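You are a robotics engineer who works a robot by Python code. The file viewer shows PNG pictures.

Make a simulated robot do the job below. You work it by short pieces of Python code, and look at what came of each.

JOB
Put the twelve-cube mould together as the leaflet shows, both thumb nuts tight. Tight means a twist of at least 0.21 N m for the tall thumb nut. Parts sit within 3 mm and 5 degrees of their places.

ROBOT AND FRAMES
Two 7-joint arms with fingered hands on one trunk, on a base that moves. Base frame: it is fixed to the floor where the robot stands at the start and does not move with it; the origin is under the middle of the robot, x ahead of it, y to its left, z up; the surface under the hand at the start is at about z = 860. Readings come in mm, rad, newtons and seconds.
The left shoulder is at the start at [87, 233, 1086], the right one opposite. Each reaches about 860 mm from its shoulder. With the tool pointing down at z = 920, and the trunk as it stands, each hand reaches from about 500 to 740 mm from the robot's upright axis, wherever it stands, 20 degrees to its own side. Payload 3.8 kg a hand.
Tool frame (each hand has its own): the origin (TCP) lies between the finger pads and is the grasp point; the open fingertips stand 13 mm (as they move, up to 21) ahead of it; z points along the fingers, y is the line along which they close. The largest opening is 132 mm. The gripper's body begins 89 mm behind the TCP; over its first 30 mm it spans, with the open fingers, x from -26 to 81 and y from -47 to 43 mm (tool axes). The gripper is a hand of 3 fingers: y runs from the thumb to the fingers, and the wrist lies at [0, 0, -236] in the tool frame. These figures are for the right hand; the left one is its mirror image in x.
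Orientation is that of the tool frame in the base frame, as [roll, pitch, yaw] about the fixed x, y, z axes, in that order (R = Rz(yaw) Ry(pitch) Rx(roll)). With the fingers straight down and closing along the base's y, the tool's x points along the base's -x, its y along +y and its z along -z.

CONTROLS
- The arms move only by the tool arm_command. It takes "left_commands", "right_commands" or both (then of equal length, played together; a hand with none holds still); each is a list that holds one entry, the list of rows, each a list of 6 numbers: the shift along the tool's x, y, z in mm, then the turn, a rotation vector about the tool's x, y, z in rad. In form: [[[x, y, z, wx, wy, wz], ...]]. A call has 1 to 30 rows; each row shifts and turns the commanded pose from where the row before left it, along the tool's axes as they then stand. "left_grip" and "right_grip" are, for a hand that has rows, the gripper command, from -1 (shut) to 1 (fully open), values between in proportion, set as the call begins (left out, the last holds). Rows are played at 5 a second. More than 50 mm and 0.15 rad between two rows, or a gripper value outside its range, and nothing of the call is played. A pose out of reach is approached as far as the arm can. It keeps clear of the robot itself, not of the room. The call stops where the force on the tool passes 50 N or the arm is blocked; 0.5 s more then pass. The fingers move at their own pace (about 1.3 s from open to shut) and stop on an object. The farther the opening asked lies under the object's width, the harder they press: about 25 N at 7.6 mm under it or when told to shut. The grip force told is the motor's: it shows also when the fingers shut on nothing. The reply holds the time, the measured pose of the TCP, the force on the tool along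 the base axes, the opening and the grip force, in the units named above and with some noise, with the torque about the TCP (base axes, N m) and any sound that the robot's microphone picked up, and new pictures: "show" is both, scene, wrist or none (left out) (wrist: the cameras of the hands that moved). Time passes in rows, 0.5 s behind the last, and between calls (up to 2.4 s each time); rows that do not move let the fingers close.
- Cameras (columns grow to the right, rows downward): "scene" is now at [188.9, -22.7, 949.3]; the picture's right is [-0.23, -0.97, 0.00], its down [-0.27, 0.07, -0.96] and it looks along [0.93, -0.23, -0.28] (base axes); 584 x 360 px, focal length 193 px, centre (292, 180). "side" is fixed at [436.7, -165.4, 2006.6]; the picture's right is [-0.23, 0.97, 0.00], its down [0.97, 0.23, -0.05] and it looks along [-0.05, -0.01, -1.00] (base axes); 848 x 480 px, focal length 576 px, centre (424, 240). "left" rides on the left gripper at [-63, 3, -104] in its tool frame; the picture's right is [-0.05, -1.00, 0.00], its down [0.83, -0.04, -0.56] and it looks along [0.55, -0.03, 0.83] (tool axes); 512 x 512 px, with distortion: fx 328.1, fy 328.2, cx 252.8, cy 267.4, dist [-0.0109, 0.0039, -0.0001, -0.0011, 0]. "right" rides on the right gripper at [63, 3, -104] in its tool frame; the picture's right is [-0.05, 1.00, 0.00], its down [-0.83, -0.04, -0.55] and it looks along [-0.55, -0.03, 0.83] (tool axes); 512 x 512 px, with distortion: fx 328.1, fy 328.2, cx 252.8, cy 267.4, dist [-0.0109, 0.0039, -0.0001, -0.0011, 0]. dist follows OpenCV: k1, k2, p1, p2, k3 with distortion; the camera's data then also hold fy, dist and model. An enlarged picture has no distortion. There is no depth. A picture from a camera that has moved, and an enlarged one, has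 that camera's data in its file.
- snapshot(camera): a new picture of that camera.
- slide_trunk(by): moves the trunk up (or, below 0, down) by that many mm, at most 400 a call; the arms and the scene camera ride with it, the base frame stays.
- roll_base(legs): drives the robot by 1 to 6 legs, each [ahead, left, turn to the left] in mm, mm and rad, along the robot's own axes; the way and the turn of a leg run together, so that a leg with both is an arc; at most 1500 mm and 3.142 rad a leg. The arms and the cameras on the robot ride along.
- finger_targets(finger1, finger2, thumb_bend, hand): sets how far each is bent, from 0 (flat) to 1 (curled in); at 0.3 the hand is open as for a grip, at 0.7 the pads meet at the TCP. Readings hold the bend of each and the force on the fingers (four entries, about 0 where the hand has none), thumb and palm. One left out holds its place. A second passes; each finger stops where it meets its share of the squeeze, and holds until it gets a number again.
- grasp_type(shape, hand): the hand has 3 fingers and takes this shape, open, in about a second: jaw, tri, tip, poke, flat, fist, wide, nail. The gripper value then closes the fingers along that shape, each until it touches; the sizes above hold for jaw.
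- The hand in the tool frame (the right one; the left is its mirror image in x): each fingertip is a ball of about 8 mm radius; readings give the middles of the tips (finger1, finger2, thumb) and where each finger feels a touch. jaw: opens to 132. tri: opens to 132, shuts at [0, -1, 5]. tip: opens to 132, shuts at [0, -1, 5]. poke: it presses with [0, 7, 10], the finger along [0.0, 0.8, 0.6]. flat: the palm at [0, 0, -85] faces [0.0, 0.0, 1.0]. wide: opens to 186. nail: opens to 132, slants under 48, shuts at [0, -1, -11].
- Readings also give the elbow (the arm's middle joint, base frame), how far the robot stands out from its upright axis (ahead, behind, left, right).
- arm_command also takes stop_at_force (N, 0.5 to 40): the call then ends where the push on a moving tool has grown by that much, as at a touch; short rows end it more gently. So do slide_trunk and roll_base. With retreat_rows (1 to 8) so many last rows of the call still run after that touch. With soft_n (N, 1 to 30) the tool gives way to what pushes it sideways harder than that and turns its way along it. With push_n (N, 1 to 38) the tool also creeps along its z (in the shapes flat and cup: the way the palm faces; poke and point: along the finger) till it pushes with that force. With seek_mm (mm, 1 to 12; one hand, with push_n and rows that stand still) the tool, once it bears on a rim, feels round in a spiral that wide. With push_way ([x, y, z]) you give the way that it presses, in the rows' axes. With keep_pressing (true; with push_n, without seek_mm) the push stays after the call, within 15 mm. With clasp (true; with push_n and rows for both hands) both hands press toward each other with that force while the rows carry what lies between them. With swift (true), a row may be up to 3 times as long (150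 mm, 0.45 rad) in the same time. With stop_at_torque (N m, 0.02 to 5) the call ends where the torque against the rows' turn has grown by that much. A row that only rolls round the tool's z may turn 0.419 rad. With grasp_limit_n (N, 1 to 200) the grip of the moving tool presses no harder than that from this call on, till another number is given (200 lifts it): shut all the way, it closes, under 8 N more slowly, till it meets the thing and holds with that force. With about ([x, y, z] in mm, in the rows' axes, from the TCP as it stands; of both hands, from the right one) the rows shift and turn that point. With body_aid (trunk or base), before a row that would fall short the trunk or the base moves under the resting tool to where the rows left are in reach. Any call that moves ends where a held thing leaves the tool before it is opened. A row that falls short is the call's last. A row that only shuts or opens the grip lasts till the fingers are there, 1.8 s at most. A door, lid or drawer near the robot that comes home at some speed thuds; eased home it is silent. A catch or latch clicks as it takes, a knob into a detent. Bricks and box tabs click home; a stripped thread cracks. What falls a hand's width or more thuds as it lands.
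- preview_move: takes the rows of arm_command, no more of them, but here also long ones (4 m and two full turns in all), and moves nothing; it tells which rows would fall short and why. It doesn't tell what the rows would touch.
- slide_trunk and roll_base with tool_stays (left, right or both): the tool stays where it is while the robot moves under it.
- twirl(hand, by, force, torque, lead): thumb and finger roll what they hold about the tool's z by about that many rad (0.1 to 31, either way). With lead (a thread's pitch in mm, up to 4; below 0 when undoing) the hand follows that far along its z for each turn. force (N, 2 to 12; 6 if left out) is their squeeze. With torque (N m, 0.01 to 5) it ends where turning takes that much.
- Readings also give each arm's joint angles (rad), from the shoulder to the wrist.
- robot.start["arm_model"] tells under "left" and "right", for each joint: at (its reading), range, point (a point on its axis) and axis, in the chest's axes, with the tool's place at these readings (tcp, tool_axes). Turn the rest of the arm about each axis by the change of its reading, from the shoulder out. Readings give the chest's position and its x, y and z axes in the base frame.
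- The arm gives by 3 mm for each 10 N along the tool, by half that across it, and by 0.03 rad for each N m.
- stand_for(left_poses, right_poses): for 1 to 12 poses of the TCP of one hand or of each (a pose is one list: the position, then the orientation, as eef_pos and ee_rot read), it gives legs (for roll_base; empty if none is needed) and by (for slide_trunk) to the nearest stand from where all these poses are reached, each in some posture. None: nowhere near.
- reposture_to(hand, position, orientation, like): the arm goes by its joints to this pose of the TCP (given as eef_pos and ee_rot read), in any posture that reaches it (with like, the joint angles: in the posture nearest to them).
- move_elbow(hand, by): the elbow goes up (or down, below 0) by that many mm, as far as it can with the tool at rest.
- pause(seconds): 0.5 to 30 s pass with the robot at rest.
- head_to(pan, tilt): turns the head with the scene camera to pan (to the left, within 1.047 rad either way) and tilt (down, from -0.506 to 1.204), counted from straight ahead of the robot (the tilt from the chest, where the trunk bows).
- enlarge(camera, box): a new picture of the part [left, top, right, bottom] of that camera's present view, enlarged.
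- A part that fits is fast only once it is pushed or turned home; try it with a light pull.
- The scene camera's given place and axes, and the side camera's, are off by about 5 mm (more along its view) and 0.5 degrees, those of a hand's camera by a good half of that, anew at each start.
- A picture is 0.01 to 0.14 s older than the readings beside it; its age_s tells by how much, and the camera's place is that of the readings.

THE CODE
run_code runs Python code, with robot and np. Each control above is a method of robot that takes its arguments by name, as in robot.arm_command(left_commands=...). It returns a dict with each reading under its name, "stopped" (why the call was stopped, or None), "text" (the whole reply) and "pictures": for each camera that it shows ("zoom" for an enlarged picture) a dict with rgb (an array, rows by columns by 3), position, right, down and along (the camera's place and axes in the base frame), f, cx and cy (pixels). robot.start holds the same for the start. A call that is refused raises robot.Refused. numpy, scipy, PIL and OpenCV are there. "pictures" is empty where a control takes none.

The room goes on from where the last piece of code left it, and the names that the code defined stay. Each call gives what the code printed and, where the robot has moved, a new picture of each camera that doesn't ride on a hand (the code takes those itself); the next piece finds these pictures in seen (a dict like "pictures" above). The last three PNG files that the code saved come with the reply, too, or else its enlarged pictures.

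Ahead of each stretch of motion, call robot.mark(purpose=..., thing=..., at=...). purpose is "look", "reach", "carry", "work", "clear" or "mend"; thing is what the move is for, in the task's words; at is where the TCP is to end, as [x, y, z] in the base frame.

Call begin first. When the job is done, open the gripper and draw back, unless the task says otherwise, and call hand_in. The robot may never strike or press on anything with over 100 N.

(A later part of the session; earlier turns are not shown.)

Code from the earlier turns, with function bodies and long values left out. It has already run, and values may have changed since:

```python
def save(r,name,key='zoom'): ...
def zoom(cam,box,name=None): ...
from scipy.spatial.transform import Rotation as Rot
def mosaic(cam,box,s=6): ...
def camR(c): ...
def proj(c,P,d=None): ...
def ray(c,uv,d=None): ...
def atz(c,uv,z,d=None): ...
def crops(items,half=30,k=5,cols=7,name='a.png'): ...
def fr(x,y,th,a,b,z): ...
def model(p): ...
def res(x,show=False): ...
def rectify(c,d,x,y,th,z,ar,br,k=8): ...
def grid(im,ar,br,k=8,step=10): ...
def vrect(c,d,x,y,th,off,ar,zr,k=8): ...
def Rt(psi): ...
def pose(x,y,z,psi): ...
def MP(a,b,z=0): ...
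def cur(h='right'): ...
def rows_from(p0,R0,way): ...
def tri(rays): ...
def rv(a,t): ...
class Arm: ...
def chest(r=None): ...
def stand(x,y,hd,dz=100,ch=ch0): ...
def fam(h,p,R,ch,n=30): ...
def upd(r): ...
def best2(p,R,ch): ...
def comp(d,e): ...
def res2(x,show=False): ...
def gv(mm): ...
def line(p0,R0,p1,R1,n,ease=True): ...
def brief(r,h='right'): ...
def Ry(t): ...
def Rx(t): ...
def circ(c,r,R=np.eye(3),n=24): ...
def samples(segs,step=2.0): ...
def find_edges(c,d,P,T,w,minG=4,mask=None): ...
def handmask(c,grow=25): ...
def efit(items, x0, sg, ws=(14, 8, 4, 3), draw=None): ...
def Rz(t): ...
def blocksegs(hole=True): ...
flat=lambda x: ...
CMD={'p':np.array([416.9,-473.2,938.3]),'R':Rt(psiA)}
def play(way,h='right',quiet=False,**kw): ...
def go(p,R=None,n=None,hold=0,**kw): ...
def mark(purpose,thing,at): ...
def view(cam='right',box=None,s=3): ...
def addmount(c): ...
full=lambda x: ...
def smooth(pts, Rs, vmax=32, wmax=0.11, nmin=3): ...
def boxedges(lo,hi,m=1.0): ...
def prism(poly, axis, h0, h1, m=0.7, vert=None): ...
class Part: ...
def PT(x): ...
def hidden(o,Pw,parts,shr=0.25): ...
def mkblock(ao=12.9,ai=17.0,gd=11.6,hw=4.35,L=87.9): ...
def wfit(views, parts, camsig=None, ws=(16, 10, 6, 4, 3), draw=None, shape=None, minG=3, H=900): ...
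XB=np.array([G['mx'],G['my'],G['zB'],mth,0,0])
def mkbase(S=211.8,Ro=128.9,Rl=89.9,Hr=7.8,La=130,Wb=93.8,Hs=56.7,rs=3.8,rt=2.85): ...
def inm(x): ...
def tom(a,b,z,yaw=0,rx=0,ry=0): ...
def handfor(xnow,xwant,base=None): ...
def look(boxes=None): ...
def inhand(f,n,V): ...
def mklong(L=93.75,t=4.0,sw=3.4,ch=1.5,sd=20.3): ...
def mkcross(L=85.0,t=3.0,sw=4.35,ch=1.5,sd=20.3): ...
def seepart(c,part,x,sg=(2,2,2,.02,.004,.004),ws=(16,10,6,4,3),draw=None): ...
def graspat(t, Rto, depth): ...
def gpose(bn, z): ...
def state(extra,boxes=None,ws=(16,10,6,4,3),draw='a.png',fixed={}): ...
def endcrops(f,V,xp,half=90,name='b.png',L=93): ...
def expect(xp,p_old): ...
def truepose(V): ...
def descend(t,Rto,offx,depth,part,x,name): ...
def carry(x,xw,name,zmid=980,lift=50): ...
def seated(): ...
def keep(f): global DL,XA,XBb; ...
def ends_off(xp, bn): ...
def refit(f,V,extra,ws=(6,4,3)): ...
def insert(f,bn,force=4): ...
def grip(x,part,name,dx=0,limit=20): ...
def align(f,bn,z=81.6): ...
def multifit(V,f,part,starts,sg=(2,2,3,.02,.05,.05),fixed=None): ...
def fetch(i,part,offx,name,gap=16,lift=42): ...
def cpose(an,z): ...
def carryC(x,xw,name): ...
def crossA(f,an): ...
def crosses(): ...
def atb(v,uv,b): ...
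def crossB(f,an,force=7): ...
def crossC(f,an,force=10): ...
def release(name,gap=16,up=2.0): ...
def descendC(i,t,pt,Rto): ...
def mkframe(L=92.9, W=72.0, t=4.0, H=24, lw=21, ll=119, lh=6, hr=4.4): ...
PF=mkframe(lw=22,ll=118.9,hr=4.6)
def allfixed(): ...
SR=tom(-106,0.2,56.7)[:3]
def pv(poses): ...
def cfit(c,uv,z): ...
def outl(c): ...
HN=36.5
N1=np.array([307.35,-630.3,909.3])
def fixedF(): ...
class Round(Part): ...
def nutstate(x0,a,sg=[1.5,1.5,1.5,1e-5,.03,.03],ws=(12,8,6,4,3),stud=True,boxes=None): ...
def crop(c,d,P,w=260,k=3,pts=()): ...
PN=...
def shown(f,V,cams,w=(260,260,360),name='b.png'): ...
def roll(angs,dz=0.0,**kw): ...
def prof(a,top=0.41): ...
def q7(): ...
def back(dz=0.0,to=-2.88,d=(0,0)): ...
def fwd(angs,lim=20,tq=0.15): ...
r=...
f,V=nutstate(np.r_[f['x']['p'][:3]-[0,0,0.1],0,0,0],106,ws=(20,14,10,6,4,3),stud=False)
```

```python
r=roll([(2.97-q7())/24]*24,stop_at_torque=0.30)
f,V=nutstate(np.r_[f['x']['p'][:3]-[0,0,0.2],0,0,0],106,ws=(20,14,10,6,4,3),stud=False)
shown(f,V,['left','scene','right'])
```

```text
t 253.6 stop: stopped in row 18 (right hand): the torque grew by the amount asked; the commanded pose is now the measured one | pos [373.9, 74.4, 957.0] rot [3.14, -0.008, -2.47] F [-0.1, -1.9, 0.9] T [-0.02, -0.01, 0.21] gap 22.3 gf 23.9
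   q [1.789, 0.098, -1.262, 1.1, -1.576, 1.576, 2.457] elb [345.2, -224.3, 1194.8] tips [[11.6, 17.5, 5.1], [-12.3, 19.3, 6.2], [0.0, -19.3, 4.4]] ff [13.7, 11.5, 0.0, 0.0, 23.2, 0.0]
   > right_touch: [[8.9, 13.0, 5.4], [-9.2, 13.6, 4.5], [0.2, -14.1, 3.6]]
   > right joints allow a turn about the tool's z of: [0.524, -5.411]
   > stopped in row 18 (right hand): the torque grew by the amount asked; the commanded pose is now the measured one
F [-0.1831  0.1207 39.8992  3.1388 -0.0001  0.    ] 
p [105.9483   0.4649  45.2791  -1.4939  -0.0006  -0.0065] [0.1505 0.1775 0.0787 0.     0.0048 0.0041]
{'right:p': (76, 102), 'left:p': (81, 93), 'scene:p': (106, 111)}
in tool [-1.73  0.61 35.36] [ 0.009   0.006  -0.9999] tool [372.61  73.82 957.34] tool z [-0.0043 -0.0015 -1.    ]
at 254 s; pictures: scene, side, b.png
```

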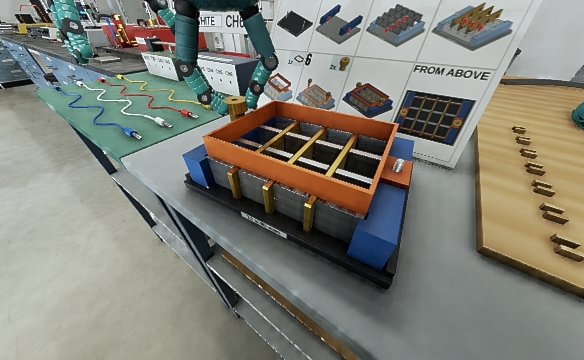

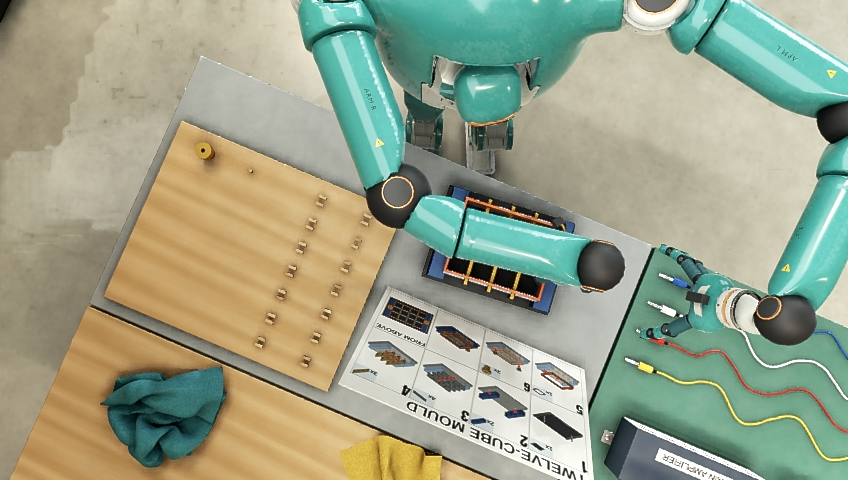

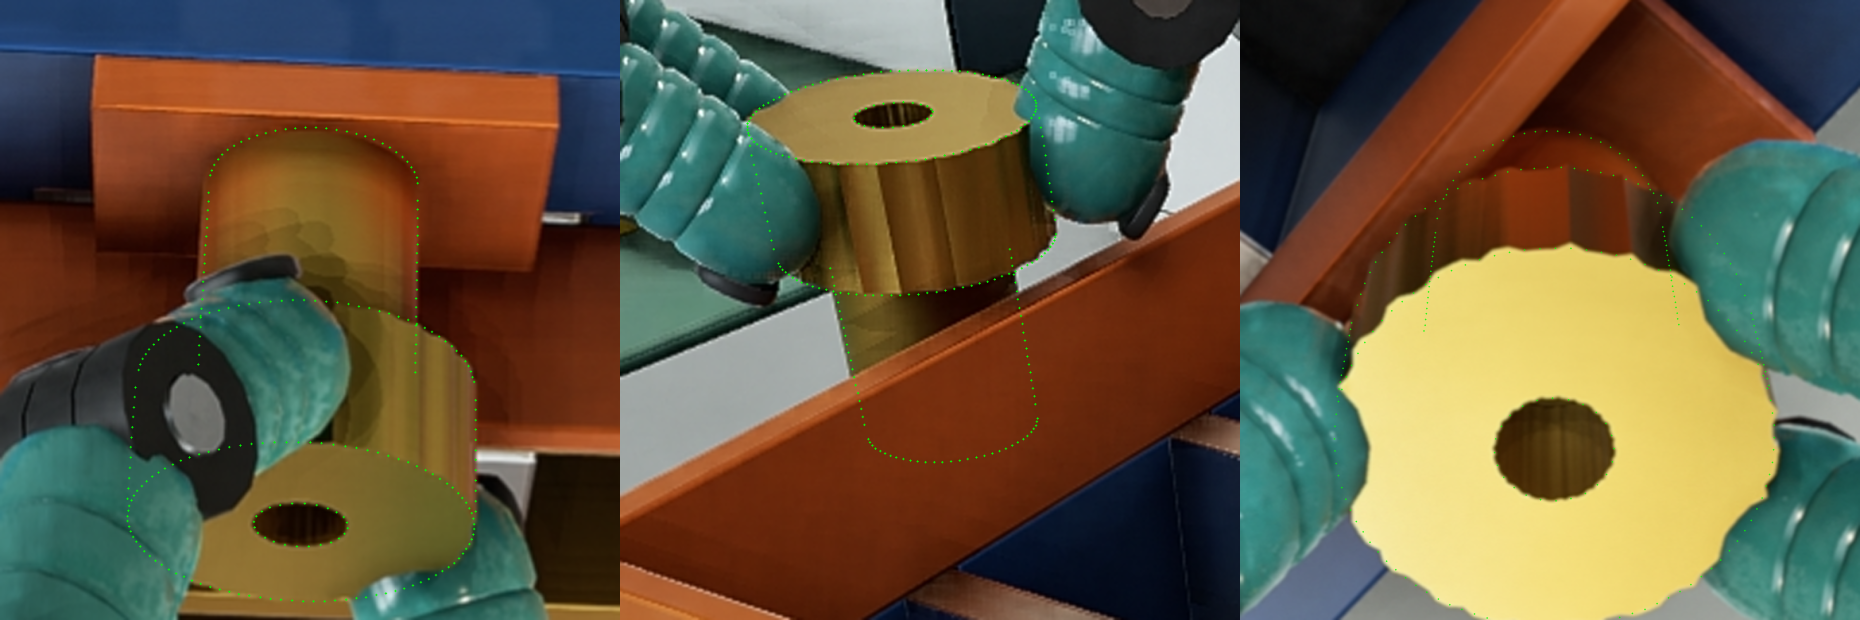

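```python
r=roll([0.012,0.012,0,0],stop_at_torque=0.25)
print(r['text'][-300:] if r['stopped'] else '', [robot.snapshot(camera='right').get('right_torque') for _ in range(5)])
```

```text
t 254.5 stop: None | pos [373.9, 74.5, 956.9] rot [3.141, -0.005, -2.488] F [0.2, -2.6, 0.6] T [-0.01, -0.04, 0.3] gap 22.3 gf 23.8
   q [1.789, 0.096, -1.262, 1.098, -1.576, 1.576, 2.475] elb [340.2, -222.6, 1193.2] tips [[11.6, 17.5, 5.1], [-12.3, 19.3, 6.2], [0.0, -19.3, 4.4]] ff [14.0, 11.2, 0.0, 0.1, 24.1, 0.0]
   > left_mean force: [0.03, -0.56, 0.1]
   > right_mean force: [0.14, -2.63, 0.63]
   > right_touch: [[8.9, 13.0, 5.3], [-8.8, 13.7, 5.0], [-0.5, -13.9, 4.3]]
   > right joints allow a turn about the tool's z of: [0.524, -5.411]
 [None, None, None, None, None]
at 255 s; pictures: scene, side
```

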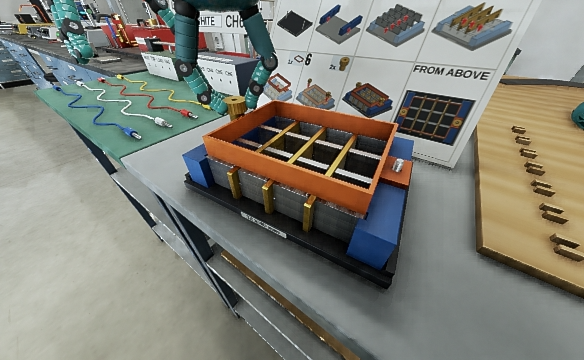

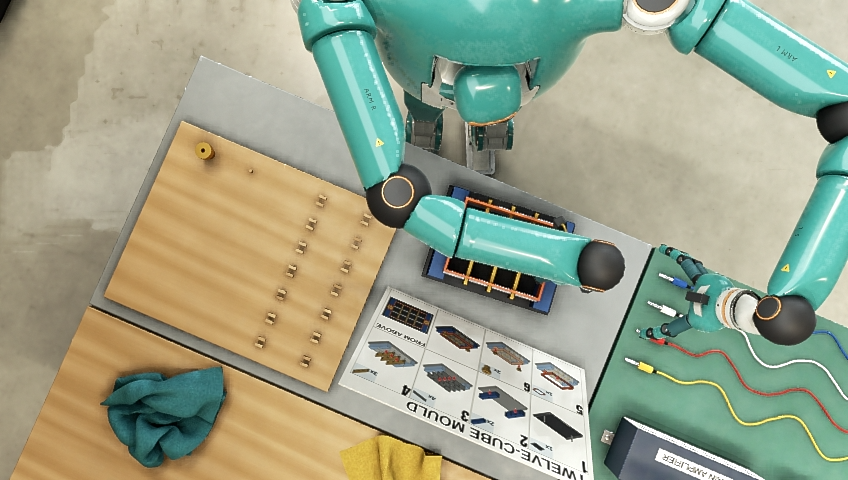

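```python
XN1=f['x']['p'].copy(); XF=f['x']['F'].copy()
pt,Rtt=truepose(V); p0,R0=cur(); CMD['p'],CMD['R']=p0,R0
ps0=np.arctan2(R0[1,1],R0[0,1]); print(ps0)
PSN=5.1; tg=N1+[0,0,-1.8]
w0=[(p0,R0),(p0+[0,0,6],R0),(p0+[0,0,28],R0)]
w=smooth([p0+[0,0,28],[371,20,1008],[352,-250,1020],[318,-560,985],tg+[0,0,38],tg],[R0,Rt(ps0+0.3),Rt(3.6),Rt(4.8),Rt(PSN),Rt(PSN)],vmax=40,wmax=0.13)
print(len(w)); t=robot.preview_move(right_commands=[rows_from(p0,R0,[w0[-1]]+w)[:30]])['text']; print(t[:400])
if t.startswith('every row'):
    mark('clear','thumb nut',p0+[0,0,28]); r=play(w0,right_grip=gv(52),grasp_limit_n=20)
    if r['stopped'] is None:
        mark('reach','thumb nut',tg); r=play(w)
        c=view('right',[130,160,380,400],4); addmount(c)
        x,t,R,pt,Rtt=seepart(c,PN,np.r_[N1-[0,0,HN],0,0,0],sg=(1.5,1.5,.3,1e-5,1e-4,1e-4),ws=(30,20,12,6,4,3),draw='a.png')
```

```text
2.224386017128741
24
every row is in reach
right fingertips at the last pose, as now bent (base frame): [[314.0, -641.0, 901.0], [292.0, -651.0, 901.0], [289.0, -610.0, 903.0]]
t 256.4 stop: None | pos [374.4, 74.2, 983.9] rot [3.138, -0.006, -2.501] F [0.9, 0.3, -0.2] T [0.0, 0.04, 0.04] gap 52.1 gf 0.1
   q [1.831, 0.112, -1.234, 1.1, -1.546, 1.613, 2.487] elb [339.3, -225.4, 1208.7] tips [[12.4, 32.6, 4.2], [-12.1, 34.3, 4.7], [0.2, -36.3, 4.2]] ff [0.0, 0.1, 0.0, 0.0, 0.0, 0.0]
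   > right joints allow a turn about the tool's z of: [0.524, -5.411]
   err [ 0.5 -0.3 -1. ] [ 0.0018  0.0026 -0.013 ]
t 261.7 stop: None | pos [297.0, -628.7, 906.4] rot [-3.136, 0.001, 0.37] F [-0.4, 0.6, 0.3] T [0.01, 0.0, -0.02] gap 52.1 gf 0.1
   q [0.908, 2.232, -1.407, 2.199, -1.344, 0.846, -1.595] elb [72.7, -681.7, 1336.5] tips [[12.4, 32.6, 4.2], [-12.1, 34.3, 4.7], [0.2, -35.4, 3.8]] ff [0.1, 0.1, 0.0, 0.1, 0.0, 0.1]
   > right joints allow a turn about the tool's z of: [5.236, -1.396]
   err [-10.35   1.6   -1.1 ] [ 0.0048  0.003  -0.0176]
part [ 308.706  -629.7874  872.7682    0.        0.       -0.    ] {'right:p': (106, 162)} in tool [10.41  4.96 33.79] tool [ 297.28 -629.08  906.58]
at 262 s; pictures: scene, side, a.png
```

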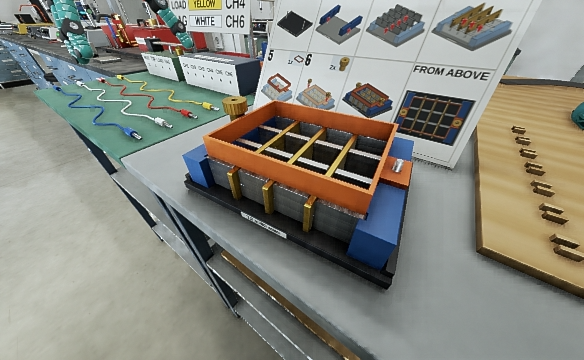

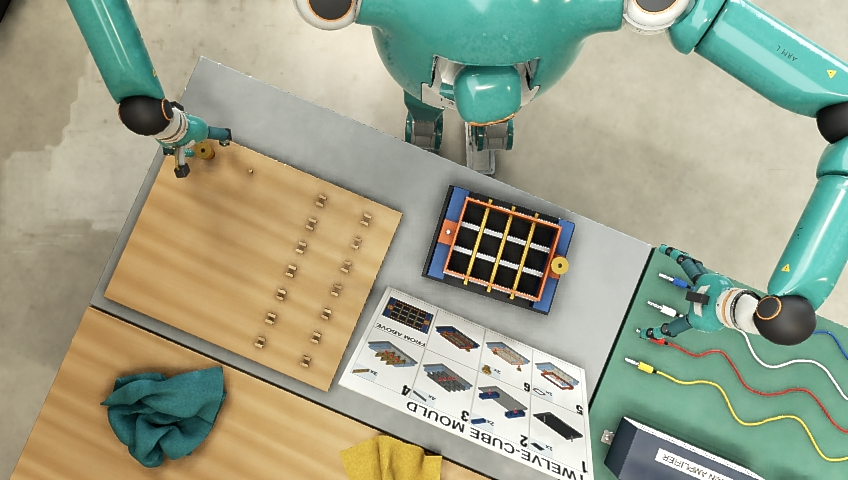

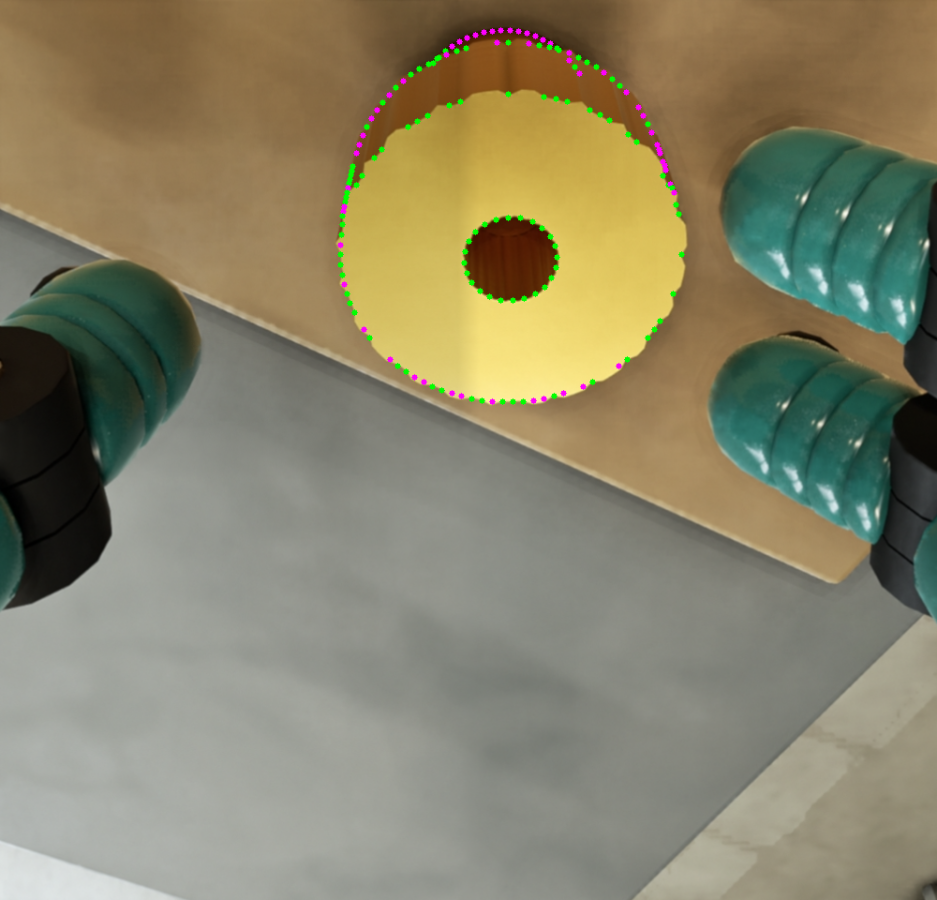

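```python
pt,Rtt=truepose({'right':c}); CMD['p'],CMD['R']=pt,Rtt
PSN=np.arctan2(Rtt[1,1],Rtt[0,1])%(2*np.pi); print(PSN)
tg=np.r_[x[:2],x[2]+34.4]-Rt(PSN)@[-0.2,-0.5,0]
mark('reach','thumb nut',tg)
r=go(tg,Rt(PSN),n=2,right_grip=gv(42))
c=view('right',[130,160,380,400],4); addmount(c)
x,t,R,pt,Rtt=seepart(c,PN,x,sg=(1.5,1.5,.3,1e-5,1e-4,1e-4),ws=(20,12,6,4,3))
d=np.array([t[0]+0.2,t[1]+0.5,0]); print(d)
if np.abs(d).max()<3:
    p=CMD['p']+CMD['R']@(d*0.8 if np.abs(d).max()>0.8 else 0*d)
    r=play([(p,CMD['R'])]*4,right_grip=-1,grasp_limit_n=20)
    c=view('right',[130,160,380,400],4); addmount(c)
    x,t,R,pt,Rtt=seepart(c,PN,x,sg=(1.5,1.5,.3,1e-5,1e-2,1e-2),draw='a.png')
```

```text
5.08439657076031
t 262.6 stop: None | pos [309.4, -630.5, 906.1] rot [3.139, 0.0, 0.371] F [0.0, 0.1, -0.2] T [0.03, 0.02, -0.01] gap 41.3 gf 0.1
   q [0.911, 2.201, -1.382, 2.169, -1.351, 0.871, -1.58] elb [81.3, -684.2, 1332.1] tips [[12.6, 28.4, 4.3], [-12.1, 27.1, 4.6], [0.3, -27.8, 3.7]] ff [0.0, 0.1, 0.0, 0.0, 0.0, 0.0]
   > right joints allow a turn about the tool's z of: [4.538, -1.396]
   err [ 0.33 -0.32 -1.07] [-0.0024 -0.0009 -0.001 ]
part [ 308.9673 -630.7092  872.8294    0.        0.       -0.    ] {'right:p': (114, 208)} in tool [-0.62 -0.58 33.09] tool [ 309.7  -630.88  905.92]
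[-0.4173 -0.0835  0.    ]
t 264.3 stop: None | pos [309.0, -630.4, 905.7] rot [3.139, 0.0, 0.371] F [-0.6, -0.3, 0.2] T [-0.01, 0.03, -0.01] gap 23.6 gf 19.5
   q [0.911, 2.201, -1.382, 2.171, -1.353, 0.869, -1.58] elb [81.3, -684.2, 1332.1] tips [[11.6, 19.3, 5.3], [-11.7, 19.7, 5.3], [-0.4, -20.4, 3.5]] ff [9.4, 10.9, 0.1, 0.1, 19.3, 0.1]
   > left_mean force: [-0.06, 0.0, 0.01]
   > right_mean force: [0.05, 0.23, -0.09]
   > right_touch: [[8.6, 15.4, 5.4], [-9.0, 14.3, 4.4], [0.6, -14.2, 4.2]]
   > right joints allow a turn about the tool's z of: [4.538, -1.396]
   err [-0.07 -0.22 -1.47] [-0.0024 -0.0009 -0.001 ]
part [ 309.5106 -631.3554  872.7059    0.        0.0266    0.0046] {'right:p': (83, 133)} in tool [-0.04  0.43 32.73] tool [ 309.35 -630.8   905.43]
at 264 s; pictures: scene, side, a.png
```

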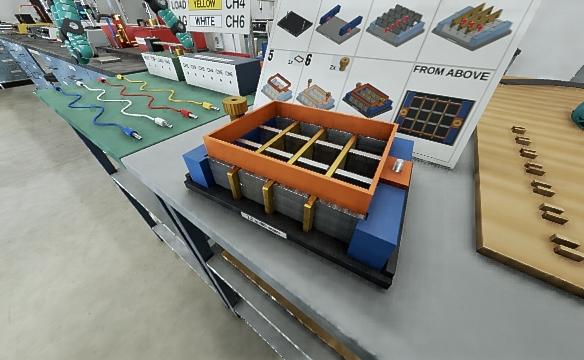

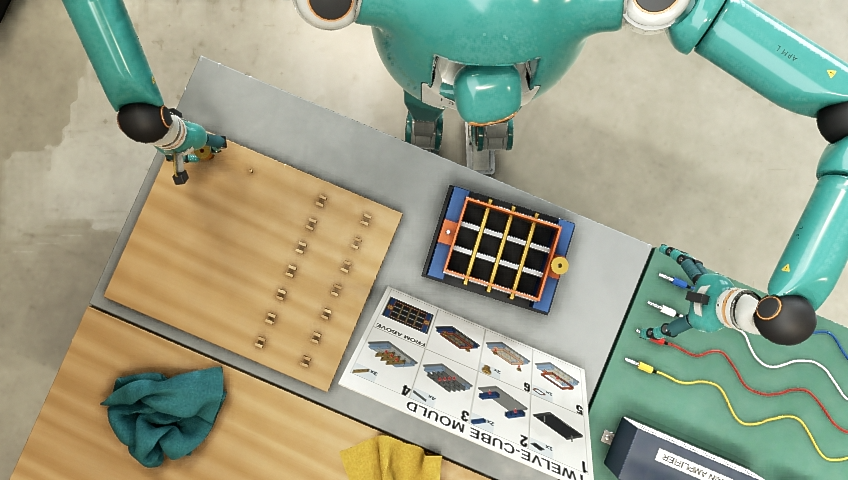

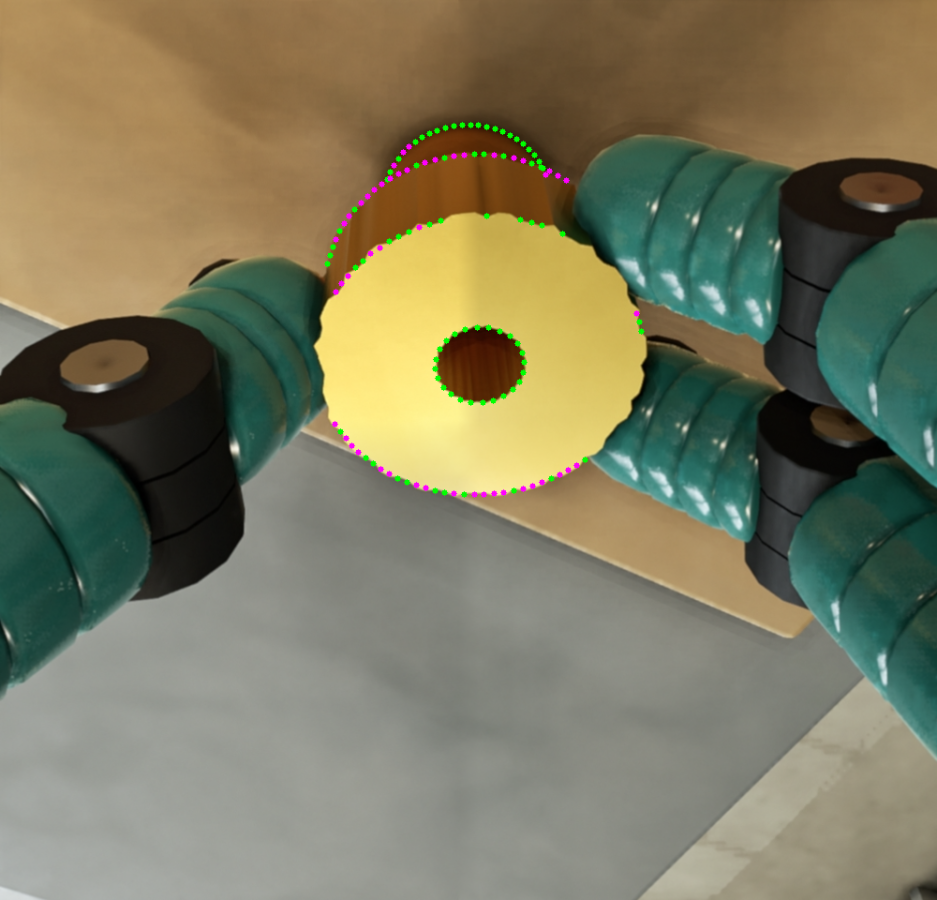

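```python
p0=CMD['p'].copy(); hov=SR+[0,0,33+27]
for PSS in (7.85,7.78,7.7,7.6):
    w=smooth([p0,p0+[0,0,35],[320,-560,990],[340,-360,1015],[354,-190,1012],hov],[CMD['R'],CMD['R'],Rt(5.55),Rt(6.6),Rt(PSS-0.25),Rt(PSS)],vmax=38,wmax=0.13)
    t=robot.preview_move(right_commands=[rows_from(CMD['p'],CMD['R'],w+[(hov-[0,0,32],Rt(PSS+0.03))])])['text']; print(PSS,len(w),t[:160])
    if t.startswith('every row'): break
mark('carry','thumb nut',hov)
r=play(w)
SBN={'side':None,'right':([0,0,512,470],3),'left':([100,150,420,440],4),'scene':([160,20,480,310],5)}
fixedF0=fixedF
def fixedF(): return {**allfixed(),'F':(PF,XF,[.3,.3,.2,.003,.002,.002]),'N1':(PN,XN1,[.3,.3,.2,1e-5,.003,.003])}
p,R=cur(); f,V=nutstate(np.r_[p+R@[0,0.4,32.7],0,0,0],-106,ws=(20,14,10,6,4,3))
shown(f,V,['left','scene','right'],w=(200,400,400))
```

```text
7.85 23 every row is in reach
right fingertips at the last pose, as now bent (base frame): [[344.0, -117.0, 955.0], [368.0, -115.0, 955.0], [357.0, -155.0, 956.0]]
t 269.3 stop: None | pos [355.9, -134.2, 992.5] rot [-3.139, 0.005, 3.137] F [-0.3, -0.1, -1.0] T [-0.04, -0.03, -0.02] gap 23.7 gf 20.0
   q [1.564, 0.719, -1.082, 1.984, -1.546, 1.723, -2.927] elb [389.1, -429.9, 1184.0] tips [[11.6, 19.3, 5.3], [-11.9, 18.8, 5.7], [-0.4, -20.4, 3.5]] ff [10.2, 10.5, 0.0, 0.0, 18.5, 0.0]
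   > right_touch: [[7.8, 14.3, 5.3], [-8.5, 14.5, 4.4], [0.2, -13.8, 3.6]]
   > right joints allow a turn about the tool's z of: [5.934, 0.0]
   err [-1.52  1.83 -0.89] [-0.0026 -0.005  -0.0006]
F [-0.1552  0.0708 39.8662  3.1393 -0.0005  0.0002] 
p [-105.0441    2.775    83.192    -1.4939   -0.0276    0.0011] [0.1118 0.094  0.079  0.     0.0027 0.0021]
s [-105.9065    0.2119   56.5898   -1.4939    0.        0.    ] [0.2328 0.0809 0.1471 0.     0.0001 0.0001]
{'right:p': (89, 131), 'right:s': (12, 25), 'left:p': (93, 105), 'scene:p': (126, 177), 'scene:s': (36, 38)}
in tool [ 0.01  0.36 32.95] [-0.0072  0.0262 -0.9996] tool [ 354.73 -135.2   992.83] tool z [ 0.0062 -0.0015 -1.    ]
at 269 s; pictures: scene, side, b.png
```

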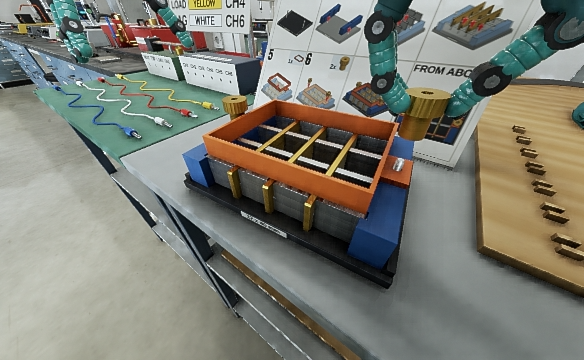

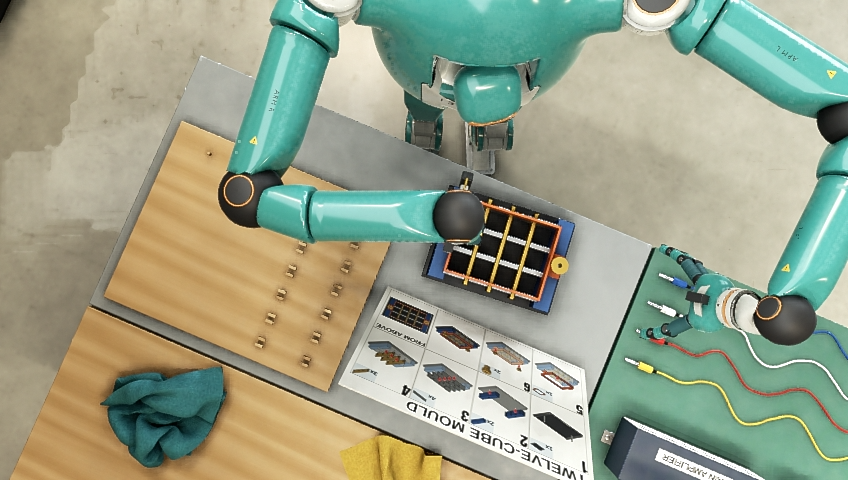

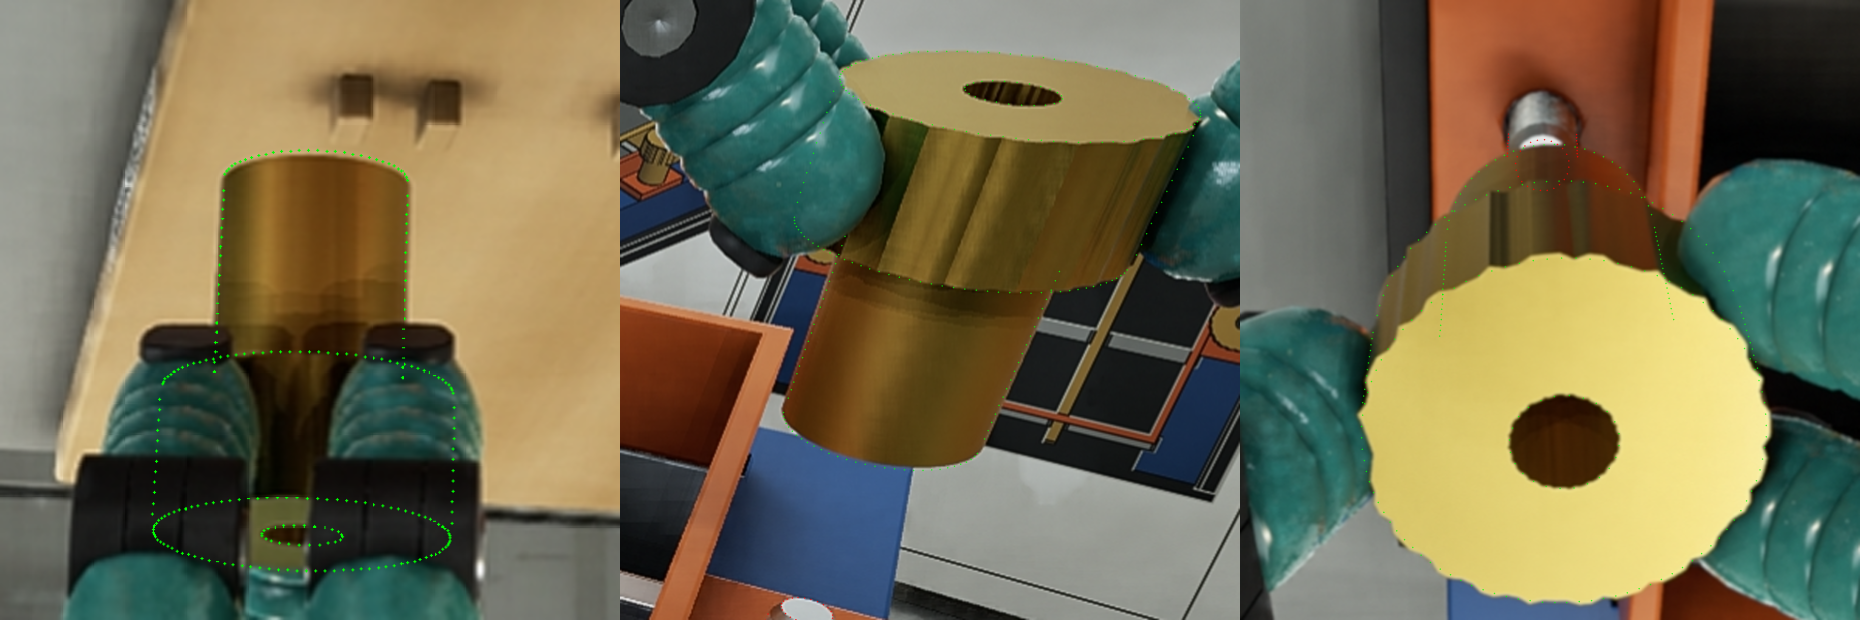

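```python
xn=f['x']['p']; sR=tom(-105.95,0.3,56.7)[:3]
pt,Rtt=truepose(V); CMD['p'],CMD['R']=pt,Rtt
want=np.r_[sR[:2],sR[2]+3.5,-0.03,xn[4]*0.6,xn[5]*0.0]
xn0=xn.copy(); p,R=handfor(xn0,want); print(p-pt,Rot.from_matrix(R@Rtt.T).as_rotvec(),R[:,2])
mark('carry','thumb nut',p)
r=go(p,R,n=4,hold=1)
want[3]=0
f,V=nutstate(want,-106,ws=(20,14,10,6,4,3))
shown(f,V,['left','scene','right'],w=(200,400,400))
```

```text
[  2.324   -1.5003 -23.0018] [ 0.011  -0.0013 -0.03  ] [ 0.0064  0.0097 -0.9999]
t 270.5 stop: None | pos [359.3, -137.7, 969.7] rot [3.137, 0.003, 3.11] F [1.5, 0.5, -1.3] T [0.01, 0.0, 0.0] gap 23.7 gf 20.0
   q [1.52, 0.723, -1.107, 1.99, -1.595, 1.688, -2.916] elb [384.0, -433.0, 1170.4] tips [[11.6, 19.3, 5.3], [-11.9, 18.8, 5.7], [-0.4, -20.4, 3.5]] ff [10.2, 10.4, 0.0, 0.0, 18.5, 0.1]
   > right_touch: [[7.9, 15.1, 5.4], [-8.1, 14.6, 4.9], [0.4, -14.1, 3.9]]
   > right joints allow a turn about the tool's z of: [5.934, 0.0]
   err [ 0.78 -0.49 -0.74] [-0.0052  0.0033  0.004 ]
F [-0.166   0.0945 39.8709  3.1393 -0.0009  0.0002] 
p [-106.5856    0.0362   60.2162   -1.4939   -0.0216    0.0036] [0.1126 0.0902 0.0893 0.     0.0028 0.0024]
s [-105.9524    0.3807   56.611    -1.4939    0.       -0.    ] [0.3149 0.125  0.1699 0.     0.0001 0.0001]
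{'right:p': (96, 133), 'left:p': (50, 62), 'scene:p': (158, 171), 'scene:s': (18, 24)}
in tool [ 0.06  0.23 32.88] [-0.0052  0.0283 -0.9996] tool [ 357.51 -137.08  969.79] tool z [ 0.0025  0.0065 -1.    ]
at 271 s; pictures: scene, side, b.png
```

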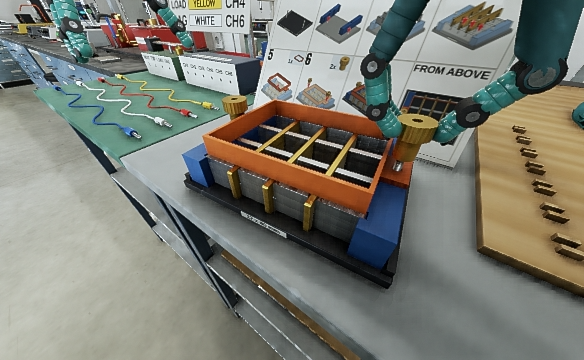

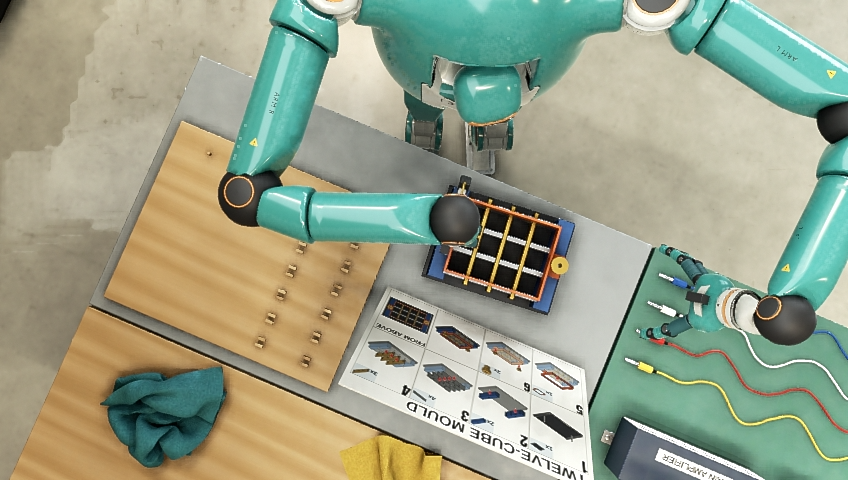

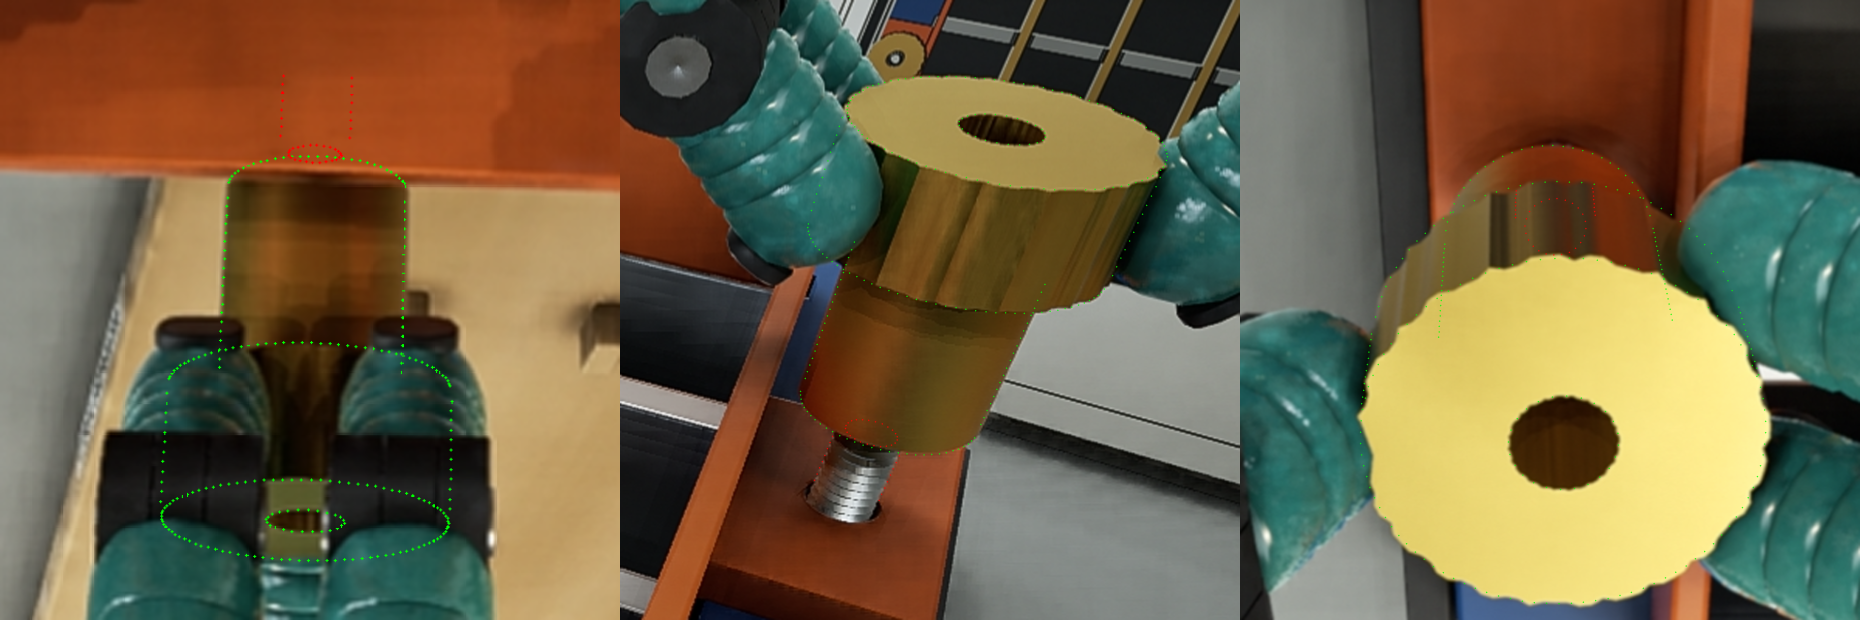

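```python
d=Rz(XB[3])@[0.4,0.2,0]; p0=CMD['p'].copy(); R0=CMD['R']
mark('carry','thumb nut',p0+d+[0,0,-9.5])
r=play([(p0+d+[0,0,-1],R0),(p0+d+[0,0,-2],R0)]+[(p0+d+[0,0,-2],R0)]*5,push_n=4)
zn=f['x']['p'][2]+(r['right_eef_pos'][2]-969.7)
f,V=nutstate(np.r_[sR[:2],zn,0,-0.01,0],-106,ws=(20,14,10,6,4,3),stud=False)
shown(f,V,['left','scene','right'],w=(200,400,400))
```

```text
t 272.1 stop: None | pos [357.7, -136.4, 958.9] rot [3.134, 0.001, 3.11] F [-3.4, 0.1, 4.1] T [0.03, 0.01, 0.02] gap 24.0 gf 19.8
   q [1.503, 0.717, -1.122, 1.99, -1.618, 1.676, -2.92] elb [384.7, -433.6, 1165.1] tips [[12.5, 18.9, 4.9], [-11.9, 18.8, 5.7], [-0.4, -20.4, 3.5]] ff [11.6, 10.9, 0.0, 0.0, 20.2, 0.1]
   > left_mean force: [-0.11, 0.2, -0.2]
   > right_mean force: [-1.34, 0.28, -0.32]
   > right_touch: [[7.9, 15.1, 4.4], [-8.8, 13.6, 5.4], [1.1, -15.4, 3.1]]
   > right joints allow a turn about the tool's z of: [5.934, 0.0]
   err [0. 0. 0.] [0. 0. 0.]
F [-0.1813  0.1211 39.875   3.1391 -0.0008  0.0001] 
p [-105.9181    1.0958   50.4787   -1.4939    0.       -0.0002] [0.1119 0.0916 0.0921 0.     0.0029 0.0024]
{'right:p': (98, 134), 'left:p': (53, 76), 'scene:p': (157, 171)}
in tool [ 0.19  0.48 32.42] [-0.0029  0.0076 -1.    ] tool [ 356.6  -136.61  959.59] tool z [ 0.0034  0.0075 -1.    ]
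at 272 s; pictures: scene, side, b.png
```

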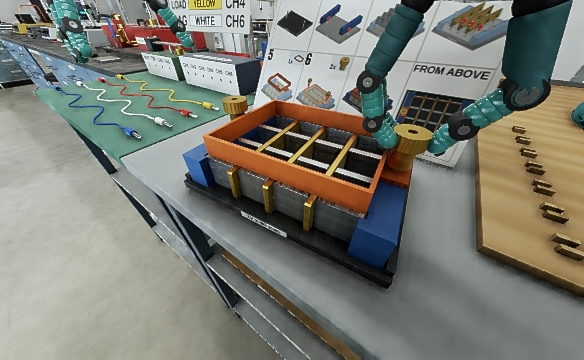

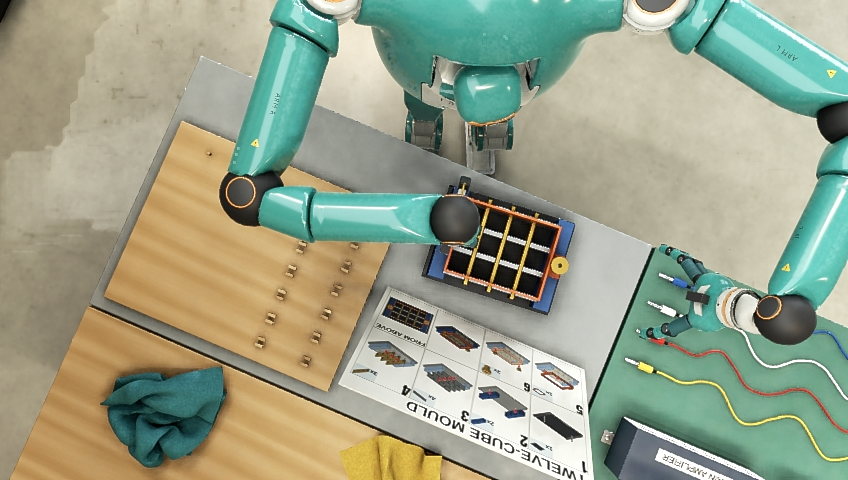

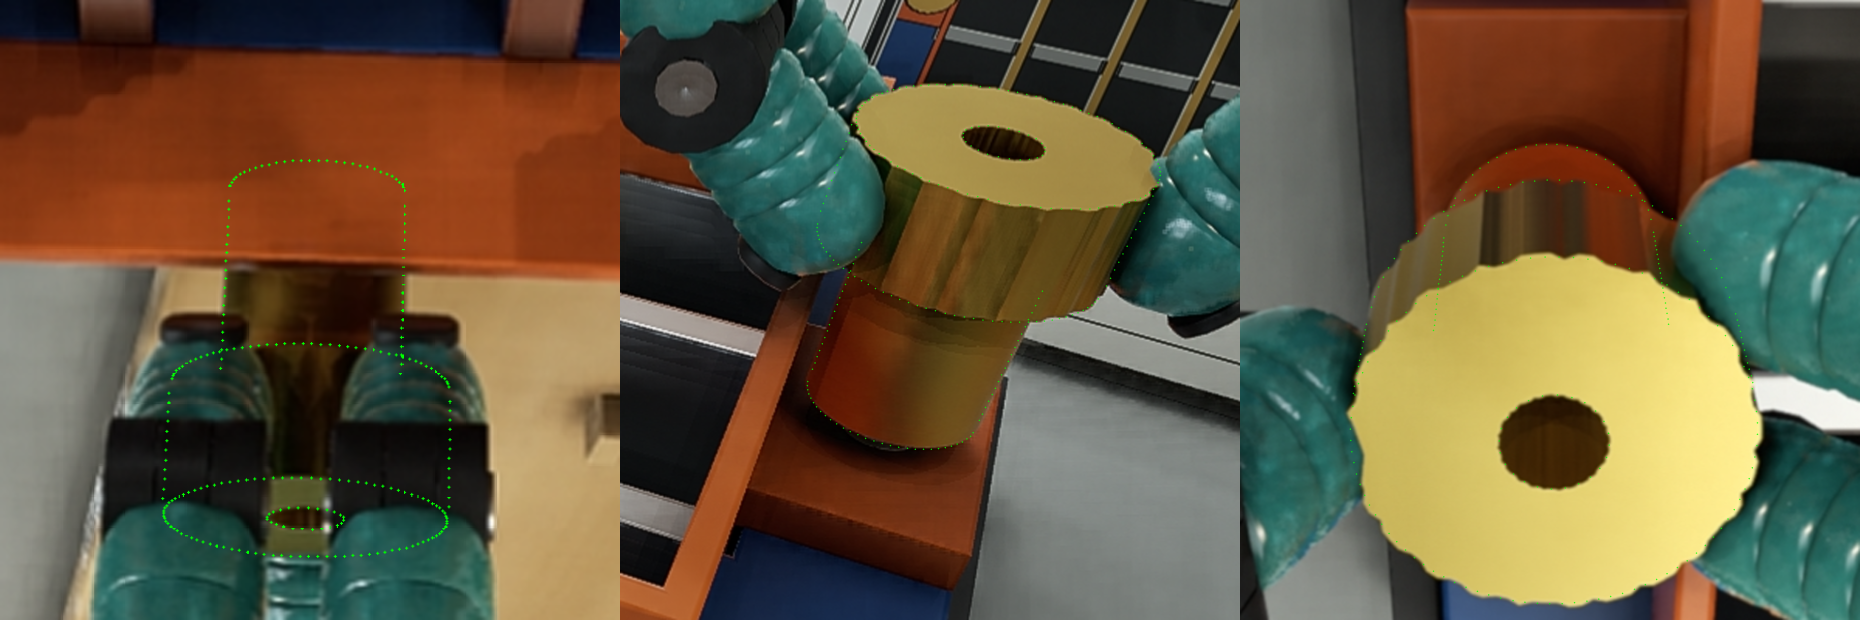

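```python
mark('work','thumb nut',CMD['p']+[0,0,-1.2])
qa=q7(); r=roll(prof(2.96-q7()),push_n=4,stop_at_torque=0.2); TURN=q7()-qa
f,V=nutstate(np.r_[f['x']['p'][:3]-[0,0,1.1],0,0,0],-106,ws=(20,14,10,6,4,3),stud=False)
shown(f,V,['left','scene','right'],w=(200,400,400))
```

```text
t 276.2 stop: None | pos [359.1, -136.6, 958.7] rot [3.133, 0.004, -2.777] F [-1.8, 2.3, 3.3] T [-0.02, 0.02, 0.06] gap 23.4 gf 20.4
   q [1.375, 0.649, -0.969, 1.988, -1.705, 1.82, 2.953] elb [381.7, -431.0, 1122.9] tips [[12.2, 18.6, 4.3], [-11.8, 18.9, 5.6], [-0.3, -21.3, 4.2]] ff [11.3, 12.2, 0.1, 0.0, 18.0, 0.1]
   > right_touch: [[7.2, 14.4, 4.9], [-9.0, 13.5, 5.1], [1.4, -14.8, 4.1]]
   > right joints allow a turn about the tool's z of: [0.0, -5.934]
F [-0.106   0.0858 39.8766  3.1394  0.      0.0003] 
p [-105.9574    0.9944   49.3043   -1.4939   -0.0018   -0.0013] [0.1235 0.0911 0.0913 0.     0.0029 0.0027]
{'right:p': (101, 132), 'left:p': (47, 51), 'scene:p': (144, 156)}
in tool [ 0.25  0.18 32.43] [-0.0078  0.0109 -0.9999] tool [ 356.79 -136.37  958.43] tool z [ 0.0046  0.0111 -0.9999]
at 276 s; pictures: scene, side, b.png
```

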